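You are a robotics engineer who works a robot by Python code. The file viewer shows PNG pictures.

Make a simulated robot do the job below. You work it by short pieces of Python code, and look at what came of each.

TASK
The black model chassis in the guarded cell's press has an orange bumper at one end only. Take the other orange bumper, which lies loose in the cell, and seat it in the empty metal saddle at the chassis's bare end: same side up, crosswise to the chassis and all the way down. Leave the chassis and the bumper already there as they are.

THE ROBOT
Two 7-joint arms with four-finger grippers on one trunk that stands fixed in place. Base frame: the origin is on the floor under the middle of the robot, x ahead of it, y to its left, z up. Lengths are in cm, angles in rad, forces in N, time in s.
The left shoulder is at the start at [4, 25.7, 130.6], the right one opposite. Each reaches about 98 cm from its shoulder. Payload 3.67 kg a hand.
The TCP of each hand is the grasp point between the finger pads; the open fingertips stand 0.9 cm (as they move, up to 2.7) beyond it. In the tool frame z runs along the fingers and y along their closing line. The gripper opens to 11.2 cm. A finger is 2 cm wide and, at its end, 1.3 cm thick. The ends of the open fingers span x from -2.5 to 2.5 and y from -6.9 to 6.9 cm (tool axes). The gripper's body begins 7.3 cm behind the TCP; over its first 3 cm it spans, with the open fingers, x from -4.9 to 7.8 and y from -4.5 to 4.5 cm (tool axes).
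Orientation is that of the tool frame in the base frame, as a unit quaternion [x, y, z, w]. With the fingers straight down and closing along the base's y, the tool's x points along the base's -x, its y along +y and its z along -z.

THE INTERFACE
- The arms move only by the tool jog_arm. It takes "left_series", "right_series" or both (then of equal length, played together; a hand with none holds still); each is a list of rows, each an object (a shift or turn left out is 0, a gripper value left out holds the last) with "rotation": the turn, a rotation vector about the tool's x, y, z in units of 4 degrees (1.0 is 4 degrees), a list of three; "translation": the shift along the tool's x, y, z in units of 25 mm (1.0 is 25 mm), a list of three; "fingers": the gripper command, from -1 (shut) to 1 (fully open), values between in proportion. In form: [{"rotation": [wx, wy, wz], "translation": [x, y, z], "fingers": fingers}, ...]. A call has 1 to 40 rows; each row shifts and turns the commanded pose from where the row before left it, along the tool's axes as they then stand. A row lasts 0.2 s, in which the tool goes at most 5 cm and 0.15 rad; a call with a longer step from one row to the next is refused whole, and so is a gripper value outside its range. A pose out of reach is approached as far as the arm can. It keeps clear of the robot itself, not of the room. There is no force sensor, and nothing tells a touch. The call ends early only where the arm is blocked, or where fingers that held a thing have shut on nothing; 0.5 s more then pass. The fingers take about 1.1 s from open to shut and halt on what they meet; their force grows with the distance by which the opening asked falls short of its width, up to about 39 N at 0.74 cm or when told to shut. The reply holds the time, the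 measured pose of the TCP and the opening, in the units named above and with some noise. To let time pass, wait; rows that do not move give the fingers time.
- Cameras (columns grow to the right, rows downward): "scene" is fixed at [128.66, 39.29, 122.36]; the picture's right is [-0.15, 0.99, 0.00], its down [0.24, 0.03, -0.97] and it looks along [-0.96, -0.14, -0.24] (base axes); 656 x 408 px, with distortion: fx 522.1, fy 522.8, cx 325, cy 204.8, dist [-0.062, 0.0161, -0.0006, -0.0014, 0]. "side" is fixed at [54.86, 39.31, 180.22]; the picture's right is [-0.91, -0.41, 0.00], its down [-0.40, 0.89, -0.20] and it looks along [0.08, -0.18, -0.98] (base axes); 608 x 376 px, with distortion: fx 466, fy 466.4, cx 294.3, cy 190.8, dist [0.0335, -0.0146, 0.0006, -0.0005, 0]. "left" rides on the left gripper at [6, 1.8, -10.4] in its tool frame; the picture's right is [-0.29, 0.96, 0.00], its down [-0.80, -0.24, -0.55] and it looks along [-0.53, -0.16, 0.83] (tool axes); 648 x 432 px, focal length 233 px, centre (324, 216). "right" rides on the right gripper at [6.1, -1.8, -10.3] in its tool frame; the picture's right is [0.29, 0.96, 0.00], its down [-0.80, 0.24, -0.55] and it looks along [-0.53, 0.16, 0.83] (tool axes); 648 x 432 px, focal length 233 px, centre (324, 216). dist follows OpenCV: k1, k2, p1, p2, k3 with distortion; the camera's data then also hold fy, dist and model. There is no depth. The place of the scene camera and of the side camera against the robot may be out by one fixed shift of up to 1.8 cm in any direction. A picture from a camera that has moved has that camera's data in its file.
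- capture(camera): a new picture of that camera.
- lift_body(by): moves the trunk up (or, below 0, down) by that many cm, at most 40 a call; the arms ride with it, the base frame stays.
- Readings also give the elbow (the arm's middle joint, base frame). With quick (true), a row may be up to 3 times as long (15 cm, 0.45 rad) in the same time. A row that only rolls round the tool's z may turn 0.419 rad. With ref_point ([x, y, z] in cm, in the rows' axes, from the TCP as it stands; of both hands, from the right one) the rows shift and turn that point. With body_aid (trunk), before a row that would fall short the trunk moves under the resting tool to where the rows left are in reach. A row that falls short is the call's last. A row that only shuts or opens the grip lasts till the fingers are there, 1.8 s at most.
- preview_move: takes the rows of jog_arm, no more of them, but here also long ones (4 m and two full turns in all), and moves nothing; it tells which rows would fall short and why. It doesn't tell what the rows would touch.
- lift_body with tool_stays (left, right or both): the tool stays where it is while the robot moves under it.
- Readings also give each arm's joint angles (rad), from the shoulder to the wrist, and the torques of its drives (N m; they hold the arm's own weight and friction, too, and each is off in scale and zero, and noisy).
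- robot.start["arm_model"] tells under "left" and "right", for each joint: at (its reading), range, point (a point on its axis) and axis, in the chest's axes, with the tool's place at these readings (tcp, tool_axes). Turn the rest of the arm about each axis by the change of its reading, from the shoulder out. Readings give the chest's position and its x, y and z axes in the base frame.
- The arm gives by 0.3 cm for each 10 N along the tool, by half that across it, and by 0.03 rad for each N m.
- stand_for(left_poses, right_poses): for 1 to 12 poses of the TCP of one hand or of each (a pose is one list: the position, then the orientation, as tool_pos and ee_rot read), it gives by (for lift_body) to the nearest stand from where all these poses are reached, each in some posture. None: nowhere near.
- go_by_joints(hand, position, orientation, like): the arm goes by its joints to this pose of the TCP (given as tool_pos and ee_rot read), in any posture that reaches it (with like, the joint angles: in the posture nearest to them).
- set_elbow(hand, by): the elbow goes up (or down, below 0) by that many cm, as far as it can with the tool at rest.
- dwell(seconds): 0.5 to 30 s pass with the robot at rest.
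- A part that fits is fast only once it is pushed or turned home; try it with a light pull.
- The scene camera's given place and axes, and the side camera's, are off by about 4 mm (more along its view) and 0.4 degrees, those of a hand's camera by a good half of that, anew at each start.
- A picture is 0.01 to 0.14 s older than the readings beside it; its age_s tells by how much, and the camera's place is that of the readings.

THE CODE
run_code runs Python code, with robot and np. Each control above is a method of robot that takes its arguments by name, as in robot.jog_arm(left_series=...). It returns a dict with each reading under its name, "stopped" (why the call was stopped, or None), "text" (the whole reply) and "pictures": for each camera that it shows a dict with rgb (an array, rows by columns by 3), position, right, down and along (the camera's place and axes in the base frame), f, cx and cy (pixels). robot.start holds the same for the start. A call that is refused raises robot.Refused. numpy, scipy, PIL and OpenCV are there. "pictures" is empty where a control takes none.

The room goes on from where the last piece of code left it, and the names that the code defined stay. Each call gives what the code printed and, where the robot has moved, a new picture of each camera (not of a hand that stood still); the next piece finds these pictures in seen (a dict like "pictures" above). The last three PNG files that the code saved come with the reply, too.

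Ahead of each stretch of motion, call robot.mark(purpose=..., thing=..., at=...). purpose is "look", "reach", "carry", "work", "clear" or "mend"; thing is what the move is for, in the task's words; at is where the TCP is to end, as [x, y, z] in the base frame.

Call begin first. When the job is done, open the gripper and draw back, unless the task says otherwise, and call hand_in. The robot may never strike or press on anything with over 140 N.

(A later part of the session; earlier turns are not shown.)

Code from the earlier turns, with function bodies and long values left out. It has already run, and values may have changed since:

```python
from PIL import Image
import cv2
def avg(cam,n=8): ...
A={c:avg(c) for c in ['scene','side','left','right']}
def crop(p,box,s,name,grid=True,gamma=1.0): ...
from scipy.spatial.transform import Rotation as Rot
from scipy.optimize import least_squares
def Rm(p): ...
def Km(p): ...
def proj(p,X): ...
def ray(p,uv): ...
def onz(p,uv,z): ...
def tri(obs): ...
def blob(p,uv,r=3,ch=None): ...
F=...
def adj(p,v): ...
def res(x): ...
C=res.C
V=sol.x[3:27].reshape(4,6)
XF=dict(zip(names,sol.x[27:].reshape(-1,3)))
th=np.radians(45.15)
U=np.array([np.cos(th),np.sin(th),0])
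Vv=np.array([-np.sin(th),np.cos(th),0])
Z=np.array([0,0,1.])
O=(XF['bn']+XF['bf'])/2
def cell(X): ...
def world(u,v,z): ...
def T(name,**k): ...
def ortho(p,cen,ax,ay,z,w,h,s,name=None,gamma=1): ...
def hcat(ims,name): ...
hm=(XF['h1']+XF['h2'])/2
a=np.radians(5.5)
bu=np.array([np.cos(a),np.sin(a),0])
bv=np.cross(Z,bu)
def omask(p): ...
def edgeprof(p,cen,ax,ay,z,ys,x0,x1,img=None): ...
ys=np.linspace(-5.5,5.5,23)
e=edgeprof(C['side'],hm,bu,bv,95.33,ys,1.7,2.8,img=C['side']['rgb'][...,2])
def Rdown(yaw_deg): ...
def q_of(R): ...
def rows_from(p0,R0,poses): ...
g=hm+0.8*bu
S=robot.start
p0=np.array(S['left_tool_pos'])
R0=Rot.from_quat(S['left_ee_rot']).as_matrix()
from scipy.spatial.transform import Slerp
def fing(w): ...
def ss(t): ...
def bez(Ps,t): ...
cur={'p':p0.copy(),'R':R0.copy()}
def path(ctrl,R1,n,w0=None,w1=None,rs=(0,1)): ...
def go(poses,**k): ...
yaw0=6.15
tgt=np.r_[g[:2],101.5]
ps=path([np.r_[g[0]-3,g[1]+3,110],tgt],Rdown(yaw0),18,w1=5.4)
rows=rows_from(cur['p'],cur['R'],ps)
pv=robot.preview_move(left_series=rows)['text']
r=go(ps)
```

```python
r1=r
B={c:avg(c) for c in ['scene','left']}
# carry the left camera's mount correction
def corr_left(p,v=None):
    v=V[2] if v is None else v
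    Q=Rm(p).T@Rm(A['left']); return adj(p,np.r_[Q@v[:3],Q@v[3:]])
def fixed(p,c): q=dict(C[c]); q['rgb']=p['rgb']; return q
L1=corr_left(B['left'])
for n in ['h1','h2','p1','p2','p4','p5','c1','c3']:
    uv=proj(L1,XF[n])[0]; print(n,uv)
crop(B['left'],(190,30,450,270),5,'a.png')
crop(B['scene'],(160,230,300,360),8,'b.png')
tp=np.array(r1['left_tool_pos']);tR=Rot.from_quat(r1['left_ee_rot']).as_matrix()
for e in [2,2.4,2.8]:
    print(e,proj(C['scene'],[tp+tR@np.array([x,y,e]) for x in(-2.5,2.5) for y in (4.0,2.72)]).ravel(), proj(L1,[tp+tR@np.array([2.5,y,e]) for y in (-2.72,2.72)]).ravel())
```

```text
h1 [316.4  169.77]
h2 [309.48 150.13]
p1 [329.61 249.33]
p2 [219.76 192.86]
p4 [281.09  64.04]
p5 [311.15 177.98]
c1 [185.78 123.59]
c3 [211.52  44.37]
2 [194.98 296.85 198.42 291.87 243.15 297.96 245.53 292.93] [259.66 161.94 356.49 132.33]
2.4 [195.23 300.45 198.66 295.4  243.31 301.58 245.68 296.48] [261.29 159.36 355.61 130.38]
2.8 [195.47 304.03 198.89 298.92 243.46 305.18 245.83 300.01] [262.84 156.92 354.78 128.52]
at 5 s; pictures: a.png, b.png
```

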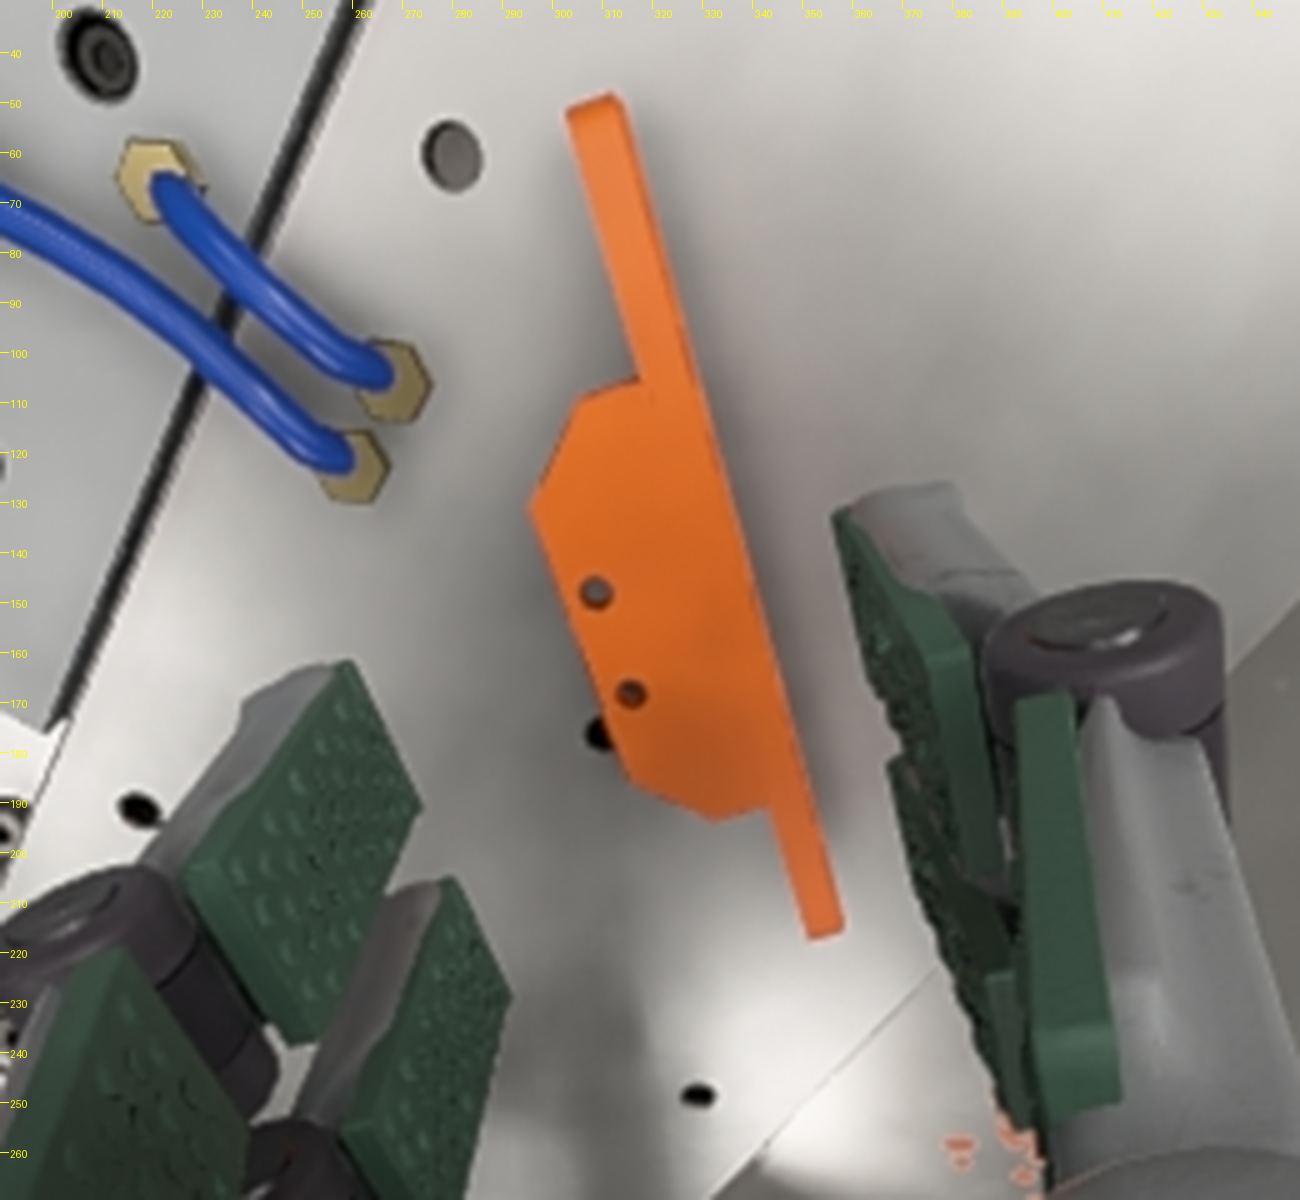

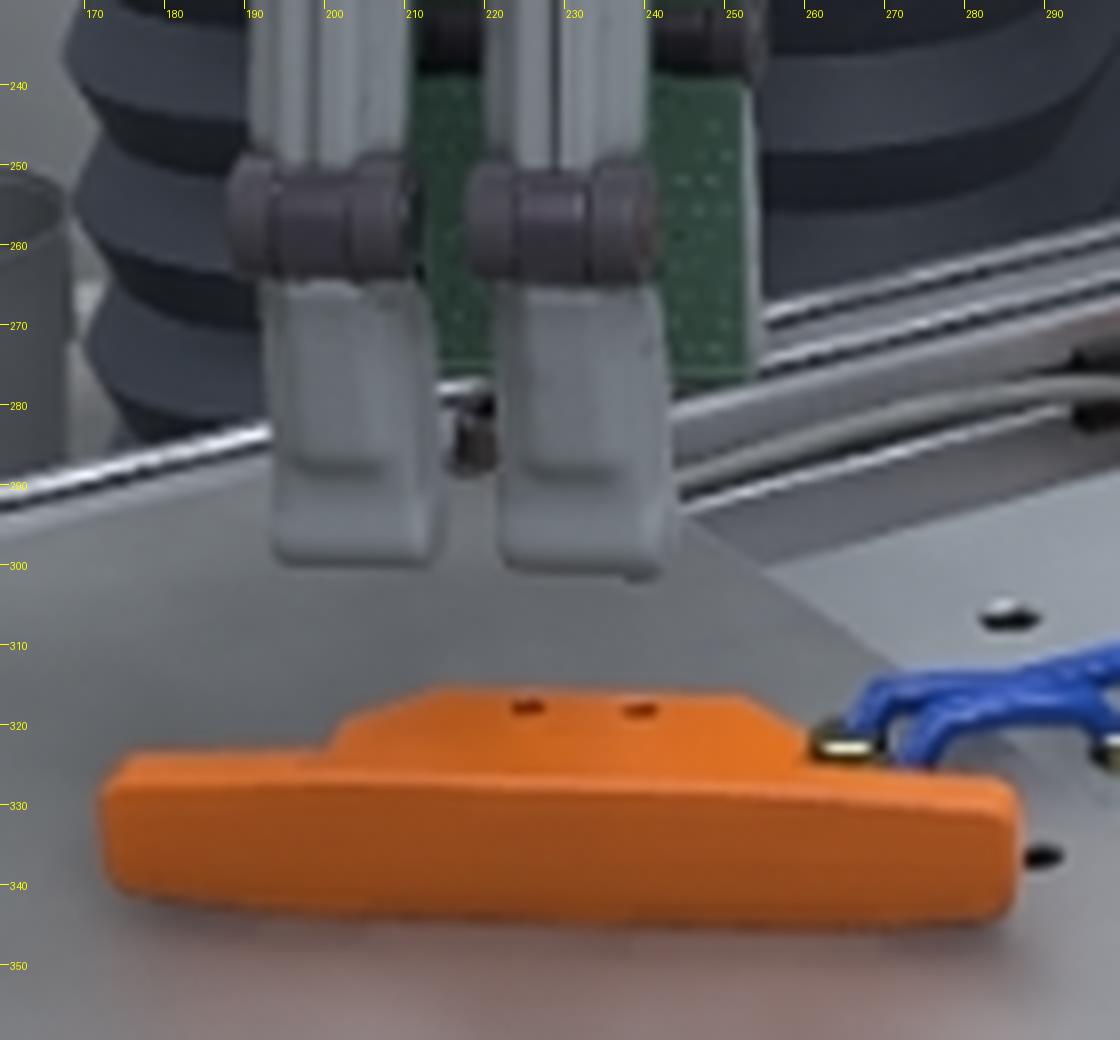

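```python
views={'scene':(A['scene'],0),'side':(A['side'],1),'left':(A['left'],2),'right':(A['right'],3),'L1':(B['left'],2)}
for n,uv in dict(h1=(315.8,168.4),h2=(308.8,148.0),p1=(329.2,248.6),p2=(217.3,191.5),p4=(280.0,60.8),c3=(209.4,40.6)).items(): F[n]['L1']=uv
F['c1']['L1']=tuple(blob(B['left'],(184,121),9)); print(F['c1']['L1'])
def toolpose_of(p):
    # tool pose from the camera pose, by the nominal mount
    Rc=Rm(p).T; Rt=Rc@MR.T; return p['position']-Rt@MP,Rt
MR=tR.T@Rm(B['left']).T; MP=tR.T@(B['left']['position']-tp); print(MP,MR.T, R0.T@(A['left']['position']-p0))
def bundle():
    names=list(F)
    X0=np.array([XF[n] if n in XF else tri([(views[c][0],uv) for c,uv in F[n].items()])[0] for n in names])
    def res(x):
        sh=x[:3]; V=x[3:27].reshape(4,6).copy(); e=x[27]; X=x[28:].reshape(-1,3); r=[sh/1.0,[(e-2.35)/.2]]
        for i in range(4):
            s=1 if i<2 else .55
            r+= [V[i,:3]/(.3*s),V[i,3:]/(np.radians(.3)*s)]
        V[:2,:3]+=sh
        C={c:(corr_left(p,V[2]) if i==2 else adj(p,V[i])) for c,(p,i) in views.items()}
        for (x_,y_),uv in [((2.5,-2.72),(259.5,161.5)),((.5,-2.72),(274,190.5)),((-.5,-2.72),(280.3,205)),((-2.5,-2.72),(292,228.5)),((2.5,2.72),(355.8,132)),((-.5,2.72),(367,182))]:
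            r.append((proj(C['L1'],tp+tR@np.array([x_,y_,e]))[0]-uv)/1.5)
        r.append((proj(C['scene'],tp+tR@np.array([0,3.9,e]))[0]-(218,300.8))/1.)
        for n,Xi in zip(names,X):
            for c,uv in F[n].items(): r.append((proj(C[c],Xi)[0]-uv)/.35)
        res.C=C;res.V=V
        return np.concatenate(r)
    sol=least_squares(res,np.r_[np.zeros(27),2.35,X0.ravel()]); r=res(sol.x)
    print('e',sol.x[27],'rms',np.sqrt(np.mean(r[42:]**2))*.35,r[28:42]); print(np.c_[res.V[:,:3],np.degrees(res.V[:,3:])])
    return res.C,res.V,dict(zip(names,sol.x[28:].reshape(-1,3)))
C,V,XF=bundle()
for n in XF: print(n,XF[n])
O=(XF['bn']+XF['bf'])/2; O[2]=0
d=XF['bf']-XF['bn']; print(np.degrees(np.arctan2(d[1],d[0])))
hm=(XF['h1']+XF['h2'])/2
a=np.radians(6.15); bu=np.array([np.cos(a),np.sin(a),0]); bv=np.cross(Z,bu)
ortho(C['L1'],hm,bu,bv,hm[2],10,16,70,'a.png')
ys=np.linspace(-5.5,5.5,23)
e=edgeprof(C['L1'],hm,bu,bv,hm[2],ys,1.7,2.8); print(e, np.degrees(np.polyfit(ys,e,1)[0]))
e=edgeprof(C['L1'],hm,bu,bv,hm[2],[-1.8,-1.4,0,1.4,1.8],-.1,-1.); print(e)
```

```text
(np.float64(183.130289507153), np.float64(120.77991586457054))
[  6.07   2.02 -10.48] [[-0.29  0.96  0.  ]
 [-0.8  -0.24 -0.55]
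 [-0.53 -0.16  0.83]] [  6.14   1.72 -10.44]
e 2.2578674666788205 rms 0.10377054980647803 [ 0.15 -0.84  0.12  0.22  0.21 -0.38  0.11  0.25 -0.34 -0.57 -0.44 -0.3  -0.21 -0.71]
[[-1.32  0.23 -0.32  0.21 -0.2   0.21]
 [-0.99  0.42 -0.1   0.08 -0.23  0.16]
 [ 0.13  0.03 -0.22  0.   -0.26  0.13]
 [-0.07  0.17  0.16  0.09  0.08  0.11]]
dot [63.72 49.88 89.57]
sf+ [58.41 45.67 89.96]
sf- [59.53 44.56 89.97]
sn+ [49.72 36.92 90.  ]
sn- [50.86 35.8  89.97]
bn [49.16 35.22 89.98]
bf [60.11 46.25 89.95]
h1 [75.78 20.47 95.45]
h2 [75.61 22.08 95.44]
p1 [75.07 10.38 93.23]
p2 [66.3  19.09 93.25]
p3 [83.49 18.86 93.23]
p4 [74.74 27.57 93.19]
p5 [74.92 18.94 93.24]
c1 [66.08 25.21 92.75]
c2 [67.22 32.69 92.72]
c3 [70.37 29.54 92.71]
l1 [42.86 48.36 92.67]
l2 [47.12 52.67 92.68]
l3 [39.68 51.51 92.66]
45.21429297214388
[2.2  2.21 2.22 2.23 2.24 2.23 2.23 2.23 2.23 2.21 2.21 2.2  2.22 2.21 2.2  2.2  2.2  2.2  2.2  2.2  2.2  2.19 2.19] -0.1652401768784555
[-0.5  -0.65 -0.51 -0.51 -0.5 ]
at 5 s; pictures: a.png
```

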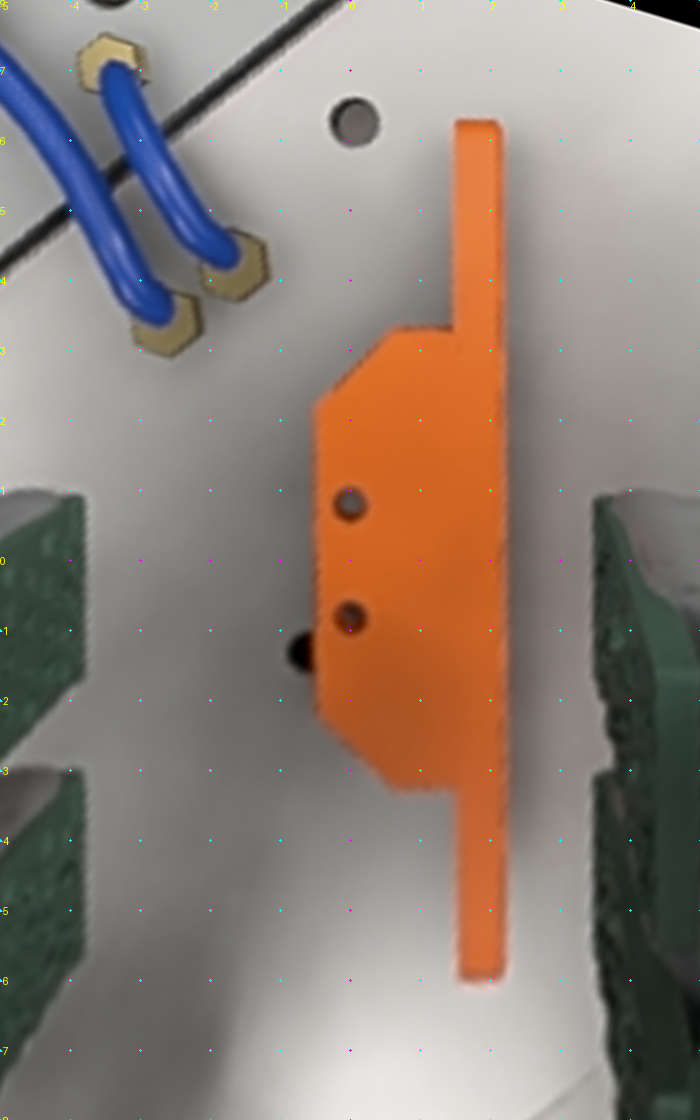

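```python
cur['p']=tp.copy(); cur['R']=tR.copy()
yaw0=6.3
g=hm+0.855*bu; g[2]=96.6
robot.mark(purpose='reach',thing='loose orange bumper',at=g.tolist())
ps=path([np.r_[g[:2],99.8],np.r_[g[:2],98.5],g],Rdown(yaw0),6)
ps.append((g.copy(),Rdown(yaw0),fing(1.9)))
r2=go(ps)
```

```text
clock: 7.5
left_tool_pos: [76.65, 21.35, 96.28]
left_ee_rot: [0.666, 0.746, 0.003, 0.0]
left_opening: 2.65
left_joint angles: [1.251, 0.267, -1.103, 0.684, 1.082, -1.553, -1.112]
left_joint torques: [30.48, 2.59, 6.43, 2.79, -0.54, -0.03, -0.12]
left_elbow: [37.37, 32.42, 121.24]
right_tool_pos: [50.78, 2.2, 119.46]
right_ee_rot: [0.001, 1.0, -0.001, -0.001]
right_opening: 11.2
right_joint angles: [1.592, 0.349, -1.325, 1.682, -1.525, 1.82, -1.799]
right_joint torques: [25.65, -1.25, 15.26, -2.14, 0.45, 0.23, 0.21]
right_elbow: [38.24, -34.55, 131.92]
left joints allow a turn about the tool's z of: [1.745, -4.189]
trunk travel left (down, up): [-42.6, 8.8]
chest position: [0.76, 0.09, 130.48]
chest axes: [[1.0, 0.0, -0.0057], [0.0, 1.0, -0.0006], [0.0057, 0.0006, 1.0]]
err [ 0.1  -0.02 -0.32] [ 0.26 -0.23  0.19]
at 8 s; pictures: scene, left, side
```

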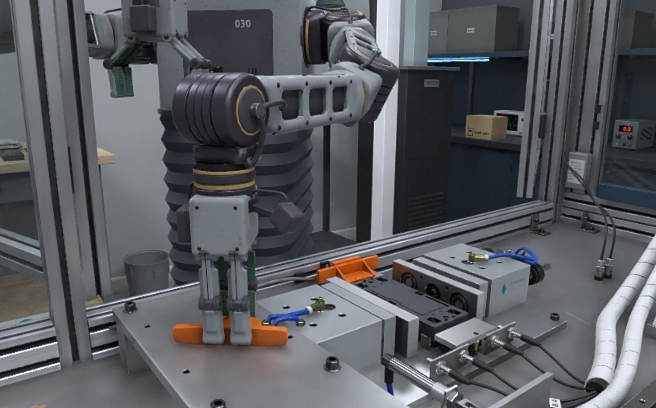

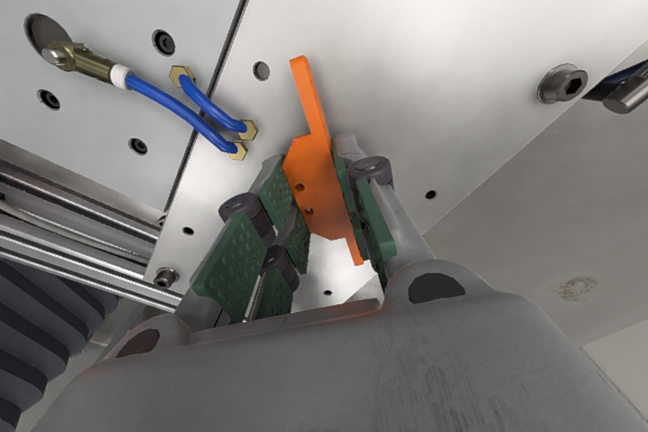

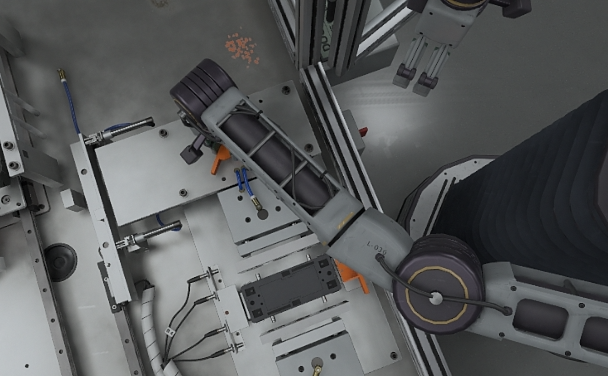

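```python
D={c:avg(c) for c in ['scene','left']}
L2=corr_left(D['left'])
tp2=np.array(r2['left_tool_pos']);tR2=Rot.from_quat(r2['left_ee_rot']).as_matrix()
print(tR2.T@(D['left']['position']-tp2))
for n in ['h1','h2','p1','p2','p3','p4','c1','c3']:
    uv=proj(L2,XF[n])[0]; print(n,uv)
crop(D['left'],(180,40,450,310),4.5,'a.png')
crop(D['scene'],(160,280,300,360),10,'b.png')
for e in [2.3,2.5,2.7]:
    print(e,proj(C['scene'],[tp2+tR2@np.array([x,y,e]) for x in(-2.5,2.5) for y in (2.5,1.33)]).ravel())
th=np.radians(45.2); U=np.array([np.cos(th),np.sin(th),0]); Vv=np.array([-np.sin(th),np.cos(th),0])
print('chassis end',edgeprof(C['side'],O,U,Vv,89.96,[-2,-1,1,2],8.65,9.35,img=C['side']['rgb'][...,1]),edgeprof(C['left'],O,U,Vv,89.96,[-2,-1.4,1.4,2],8.6,9.15,img=C['left']['rgb'][...,1]))
T('plate in +',scene=(474,317),side=(248.5,325.6),left=(335,184))
T('plate in -',scene=(434.3,334.2),side=(234,284),left=(312.3,221));print(cell(XF['dot']))
```

```text
[  6.08   1.86 -10.54]
h1 [309.74 212.13]
h2 [300.17 187.72]
p1 [327.   293.71]
p2 [186.44 231.41]
p3 [431.45 196.39]
p4 [260.39  70.15]
c1 [135.36 146.43]
c3 [161.35  41.11]
2.3 [203.1  344.42 205.87 339.16 249.25 345.48 251.13 340.17]
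2.5 [203.21 346.1  205.98 340.81 249.32 347.16 251.2  341.82]
2.7 [203.33 347.77 206.09 342.45 249.4  348.84 251.27 343.47]
chassis end [8.93 8.93 8.95 8.92] [8.92 8.85 8.87 8.84]
plate in + [58.84 50.34 89.51] [ 9.78  3.79 89.51] [array([0.3, 0.1]), array([0.2, 0.1]), array([-0.2,  0.2])]
plate in - [64.65 44.62 89.49] [ 9.81 -4.37 89.49] [array([0.5, 0.2]), array([ 0.2, -0.1]), array([-0.2,  0.2])]
[12.89  0.   89.57]
at 8 s; pictures: a.png, b.png
```

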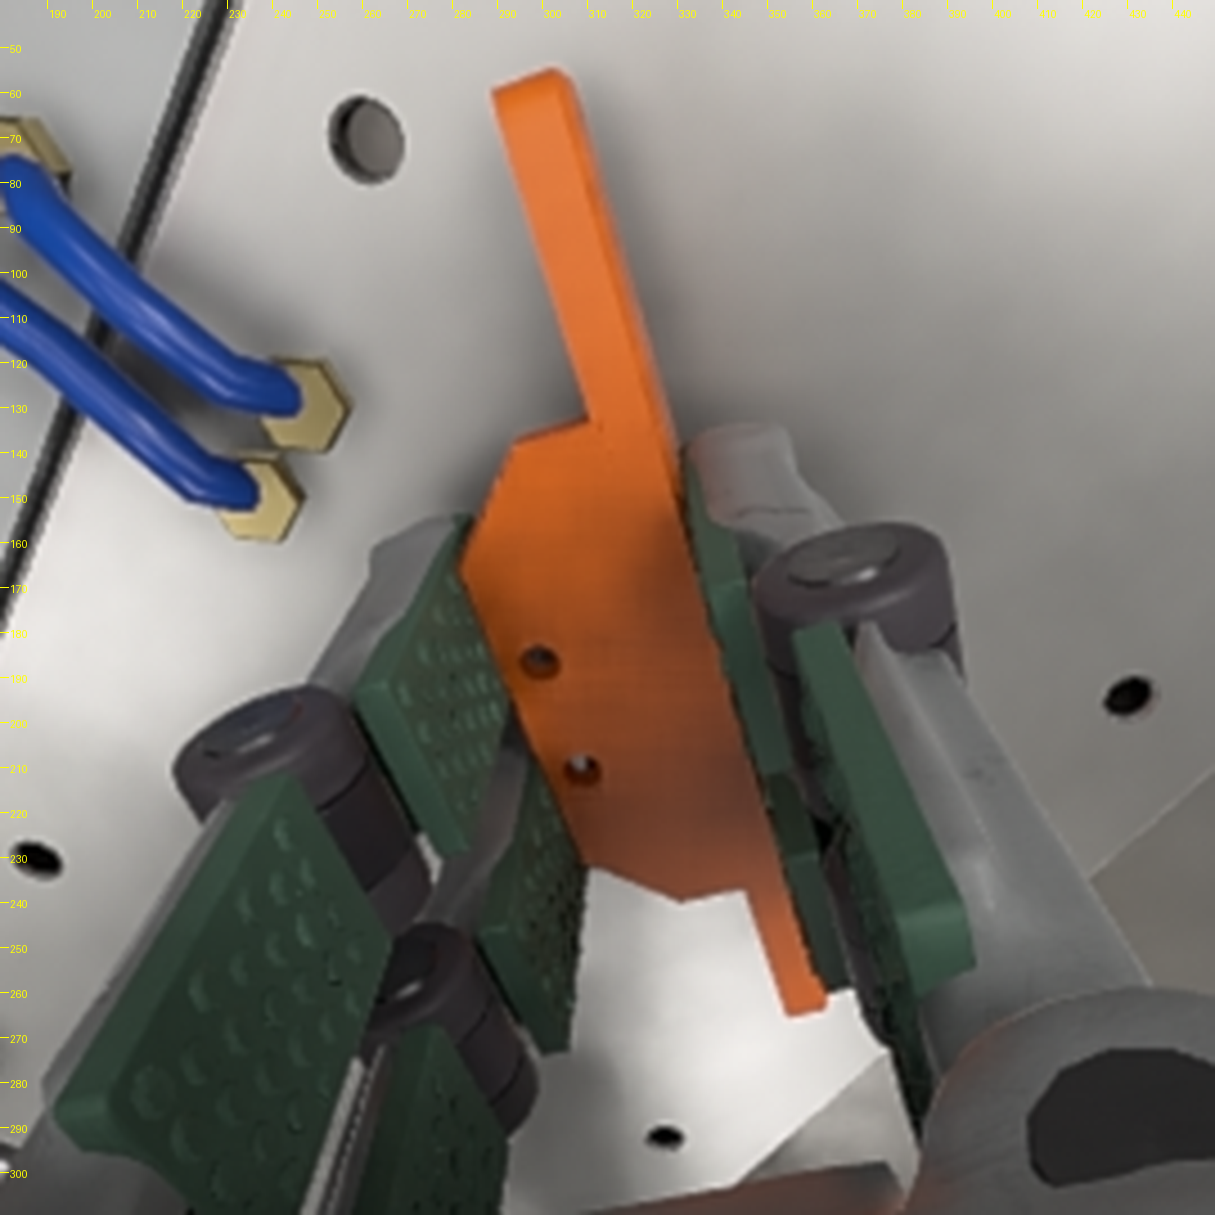

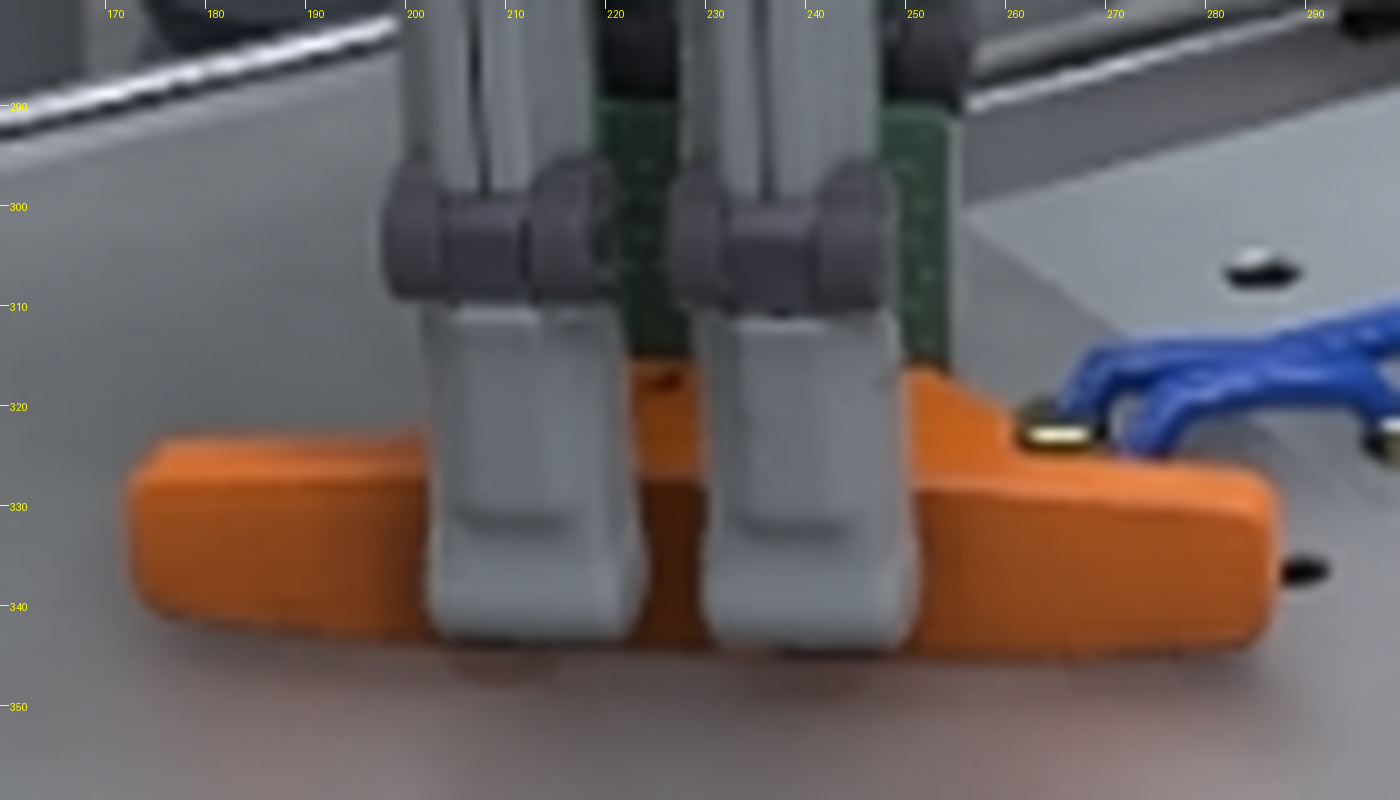

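```python
place=world(11.83,-0.2,92.55)
hov=place.copy(); hov[2]=95.2
s=cur['p']
ps=path([s+[0,0,6],s+[0,0,8],np.r_[hov[:2],104.5],np.r_[hov[:2],101],hov],Rdown(45.2),20,rs=(.15,.8))
for p_,R_,_ in ps: print(cell(p_),round(np.degrees(np.arctan2(R_[1,1],R_[0,1])),1))
rows=rows_from(cur['p'],cur['R'],ps)
print(max(np.linalg.norm(r['translation']) for r in rows)*2.5,max(np.linalg.norm(r['rotation']) for r in rows)*np.radians(4))
pv=robot.preview_move(left_series=rows)['text']; print(pv)
assert 'every row' in pv
robot.mark(purpose='carry',thing='orange bumper to the empty metal saddle',at=place.tolist())
r3=go(ps)
```

```text
[  1.7  -29.19  96.82] 6.3
[  1.7  -29.19  97.41] 6.3
[  1.72 -29.13  98.28] 6.3
[  1.8  -28.91  99.31] 7.0
[  2.   -28.33 100.37] 8.8
[  2.42 -27.14 101.37] 11.6
[  3.11 -25.14 102.21] 15.1
[  4.11 -22.28 102.82] 19.1
[  5.37 -18.7  103.14] 23.5
[  6.76 -14.7  103.15] 28.0
[  8.16 -10.69 102.84] 32.4
[  9.42  -7.11 102.23] 36.4
[ 10.41  -4.25 101.36] 39.9
[ 11.11  -2.26 100.3 ] 42.7
[11.53 -1.06 99.13] 44.5
[11.73 -0.48 97.96] 45.2
[11.81 -0.26 96.87] 45.2
[11.83 -0.21 95.99] 45.2
[11.83 -0.2  95.41] 45.2
[11.83 -0.2  95.2 ] 45.2
4.251905921804107 0.07818391852231454
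every row is in reach
clock: 12.6
left_tool_pos: [63.12, 49.16, 95.12]
left_ee_rot: [0.381, 0.925, 0.0, -0.001]
left_opening: 2.65
left_joint angles: [0.965, 0.986, -0.97, 1.274, 1.241, -1.546, -0.586]
left_joint torques: [22.73, 10.94, 11.26, 1.11, -0.53, -0.03, -0.15]
left_elbow: [22.72, 53.59, 119.44]
right_tool_pos: [50.79, 2.25, 119.46]
right_ee_rot: [0.001, 1.0, -0.001, -0.001]
right_opening: 11.2
right_joint angles: [1.592, 0.351, -1.325, 1.682, -1.525, 1.819, -1.803]
right_joint torques: [26.2, -1.68, 14.65, -2.56, 0.5, 0.18, 0.14]
right_elbow: [38.04, -34.92, 131.92]
left joints allow a turn about the tool's z of: [2.443, -3.665]
trunk travel left (down, up): [-42.6, 8.8]
chest position: [0.61, 0.31, 130.33]
chest axes: [[1.0, 0.0, -0.0051], [0.0, 1.0, -0.0018], [0.0051, 0.0018, 1.0]]
err [ 0.01  0.18 -0.08] [0.04 0.11 0.03]
at 13 s; pictures: scene, left, side
```

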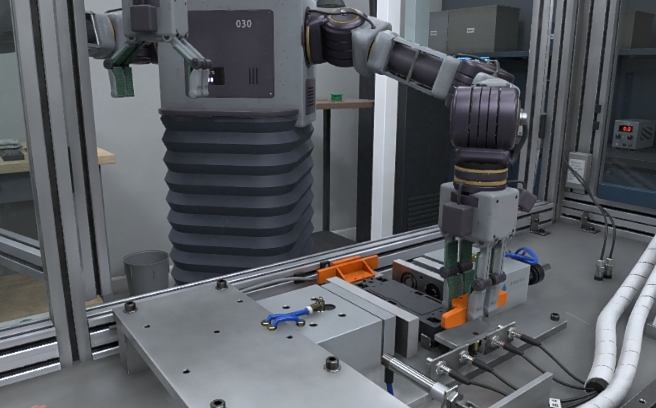

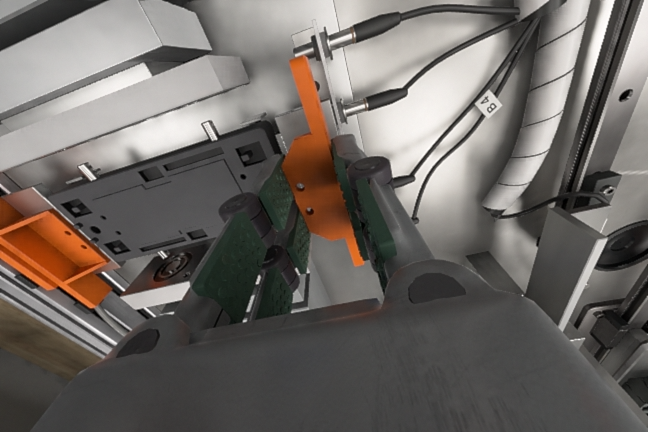

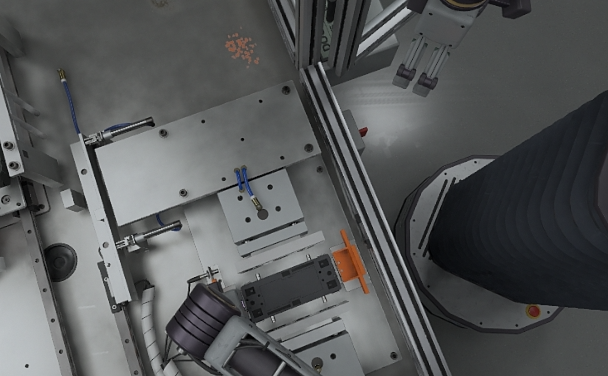

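```python
E={c:avg(c) for c in ['scene','left','right','side']}
L3=corr_left(E['left'])
tp3=np.array(r3['left_tool_pos']);tR3=Rot.from_quat(r3['left_ee_rot']).as_matrix()
print(tR3.T@(E['left']['position']-tp3), cell(tp3))
from PIL import ImageDraw
def overlay(p,box,s,polys,name,gamma=1):
    im=crop(p,box,s,name,gamma=gamma); d=ImageDraw.Draw(im)
    for P_,col in polys:
        uv=(proj(p,P_)+.5-box[:2])*s
        if len(uv)==1: x,y=uv[0]; d.ellipse([x-3,y-3,x+3,y+3],outline=col)
        else: d.line([tuple(x) for x in uv]+[tuple(uv[0])],fill=col)
    im.save(name)
plate=[world(9.8,3.79,89.5),world(13.45,3.79,89.5),world(13.45,-4.37,89.5),world(9.8,-4.37,89.5)]
outl=np.array([(2.21,6.3),(1.5,6.3),(1.5,3.3),(.6,3.3),(-.5,2.2),(-.5,-2.2),(.6,-3.3),(1.5,-3.3),(1.5,-6.3),(2.21,-6.3)])
Wtop=np.array([hm+a*bu+b*bv for a,b in outl]); Wface=np.array([hm+2.21*bu+b*bv+z*Z for b,z in [(6.3,0),(6.3,-2.22),(-6.3,-2.22),(-6.3,0)]])
mv=lambda W:(W-tp2)@tR2@tR3.T+tp3
pts=[([XF[n]],(0,255,0)) for n in ['sf+','sf-','sn+','sn-','bn','bf','dot']]
polys=[(plate,(0,255,255)),(mv(Wtop),(255,255,0)),(mv(Wface),(255,0,255))]+pts
overlay(L3,(200,10,400,270),5,polys,'a.png')
overlay(fixed(E['scene'],'scene'),(415,270,535,370),11,polys,'b.png')
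crop(E['left'],(250,20,380,170),8,'c.png')
print([cell(x) for x in mv(Wface)])
```

```text
[  5.95   1.64 -10.35] [11.96 -0.08 95.12]
[array([13.24,  6.24, 94.27]), array([13.23,  6.23, 92.05]), array([13.16, -6.37, 92.07]), array([13.17, -6.36, 94.29])]
at 13 s; pictures: a.png, b.png, c.png
```

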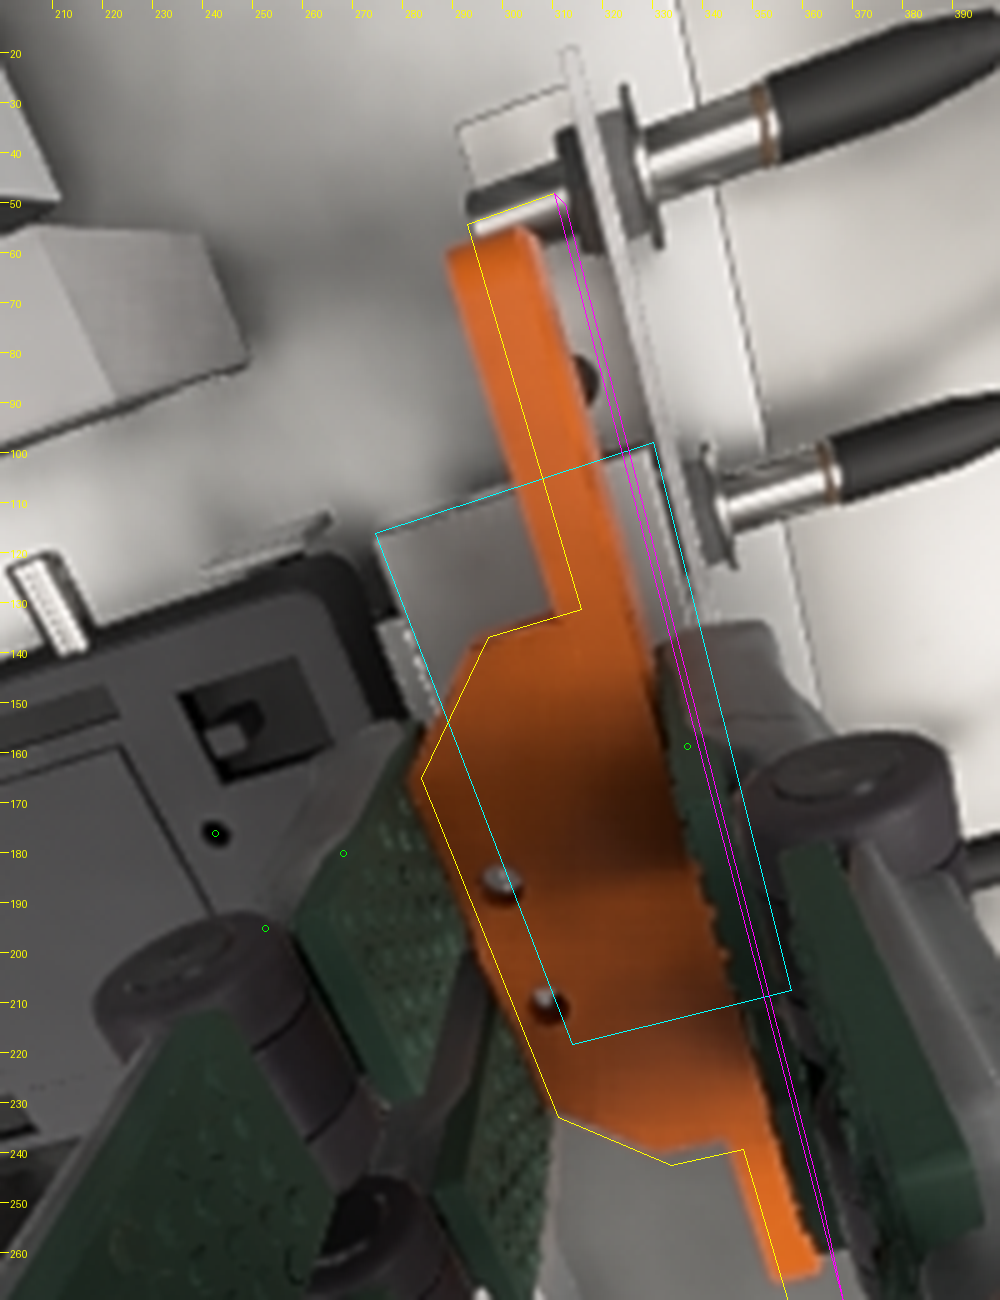

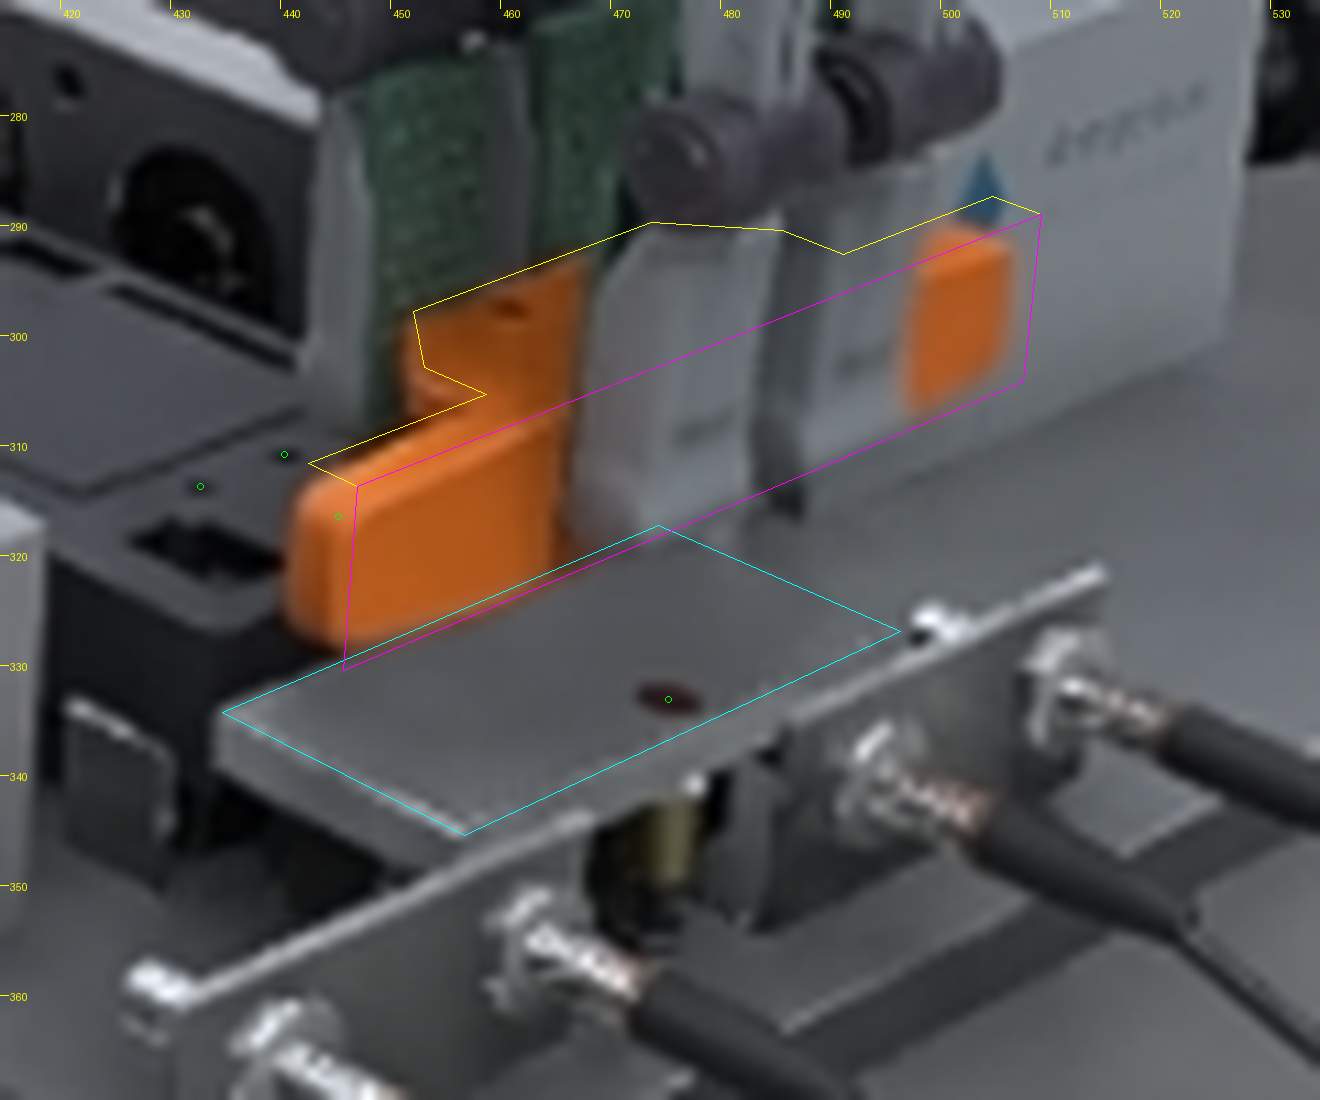

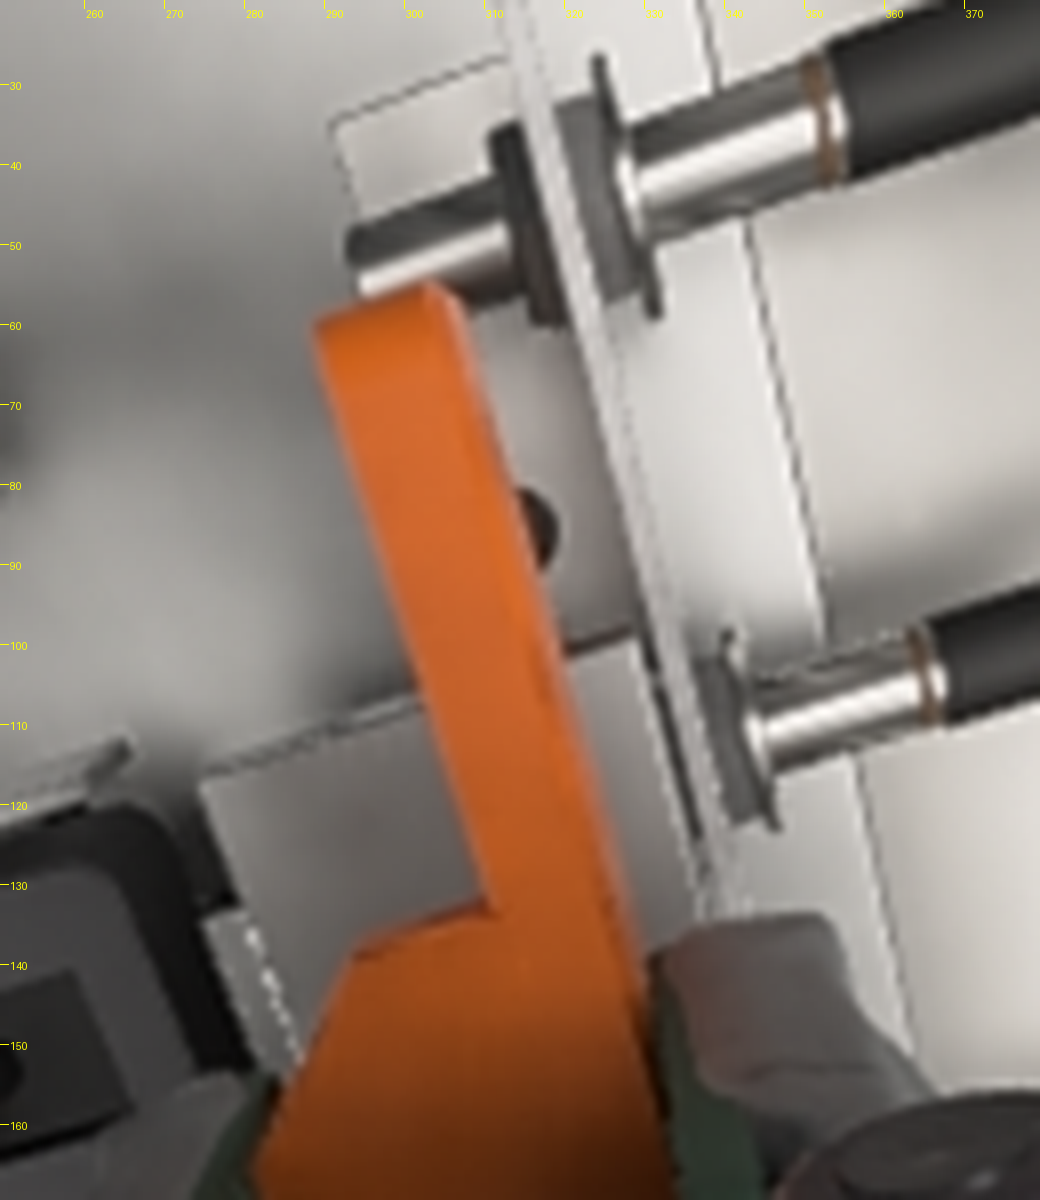

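```python
for uv in [(299.8,186.6),(309.2,210.4)]: print(cell(onz(L3,uv,94.25)))
ys=np.array([-5.5,-5,-4.5,-4,3.8,4.3,4.8,5.3])
e=edgeprof(L3,O,U,Vv,94.2,ys,12.6,11.9); print(e,np.degrees(np.polyfit(ys,e,1)[0]))
s=cur['p']; end=s+0.08*U-0.03*Vv+[0,0,-2.85]
robot.mark(purpose='carry',thing='orange bumper, seat it in the metal saddle',at=[float(end[0]),float(end[1]),92.55])
ps=path([np.r_[end[:2],s[2]-1.6],np.r_[end[:2],end[2]+.4],end],Rdown(45.2),8)
r4=go(ps)
```

```text
[10.86  0.8  94.25]
[10.86 -0.74 94.25]
[12.34 12.33 12.32 12.31 12.27 12.27 12.27 12.28] -0.33065998001376007
clock: 14.4
left_tool_pos: [63.23, 49.25, 92.8]
left_ee_rot: [0.381, 0.925, 0.001, -0.001]
left_opening: 2.65
left_joint angles: [0.942, 0.96, -0.976, 1.23, 1.225, -1.506, -0.606]
left_joint torques: [15.53, 9.6, 6.8, 0.37, -0.35, 0.37, -0.09]
left_elbow: [22.84, 52.92, 118.72]
right_tool_pos: [50.54, 2.26, 119.61]
right_ee_rot: [0.001, 1.0, -0.001, -0.001]
right_opening: 11.2
right_joint angles: [1.592, 0.349, -1.326, 1.677, -1.525, 1.819, -1.805]
right_joint torques: [26.44, -1.66, 14.65, -3.18, 0.45, 0.18, -0.05]
right_elbow: [37.91, -34.55, 132.2]
left joints allow a turn about the tool's z of: [2.269, -3.665]
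trunk travel left (down, up): [-42.6, 8.8]
chest position: [0.5, 0.18, 130.36]
chest axes: [[1.0, 0.0002, -0.0035], [-0.0002, 1.0, -0.001], [0.0035, 0.001, 1.0]]
err [0.04 0.23 0.45] [0.15 0.06 0.03]
at 14 s; pictures: scene, left, side
```

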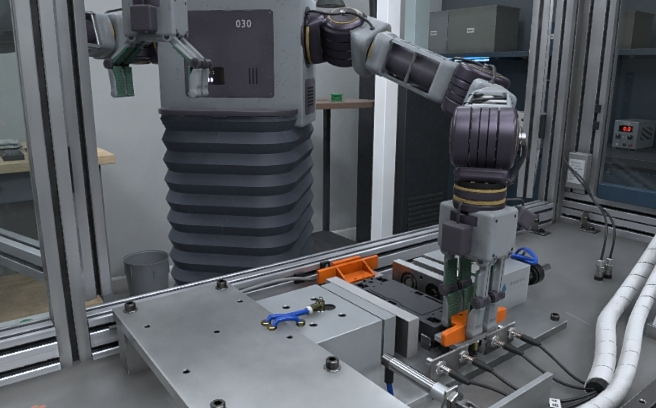

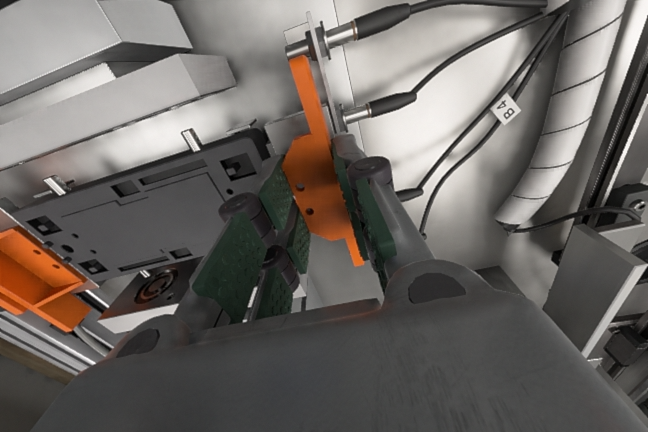

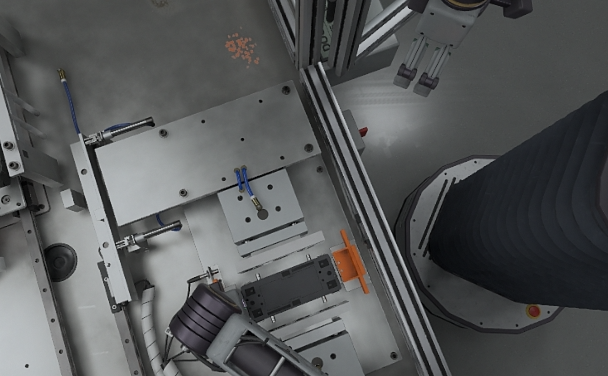

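```python
G={c:avg(c) for c in ['scene','left','right']}
L4=corr_left(G['left'])
print([cell(onz(L4,uv,91.75)) for uv in [(299.8,186.6),(309.2,210.4)]], cell(L4['position'])-cell(L3['position']))
def bpolys(uh,vh,zt):
    return [([world(uh+a,vh+b,zt) for a,b in outl],(255,255,0)),([world(uh+2.21,vh+b,zt+z) for b,z in [(6.3,0),(6.3,-2.22),(-6.3,-2.22),(-6.3,0)]],(255,0,255))]
polys=[(plate,(0,255,255))]+bpolys(10.95,-.1,91.74)+pts
overlay(L4,(200,10,400,270),5,polys,'a.png')
overlay(fixed(G['scene'],'scene'),(415,280,535,370),11,polys,'b.png')
i1=crop(G['scene'],(425,295,485,360),13,'x.png',gamma=.8)
i2=crop(G['right'],(475,200,550,265),13,'x.png',gamma=.9)
hcat([i1,i2],'x.png')
```

```text
[array([11.11,  0.68, 91.75]), array([11.11, -0.91, 91.75])] [ 0.3   0.03 -2.22]
at 14 s; pictures: a.png, b.png, x.png
```

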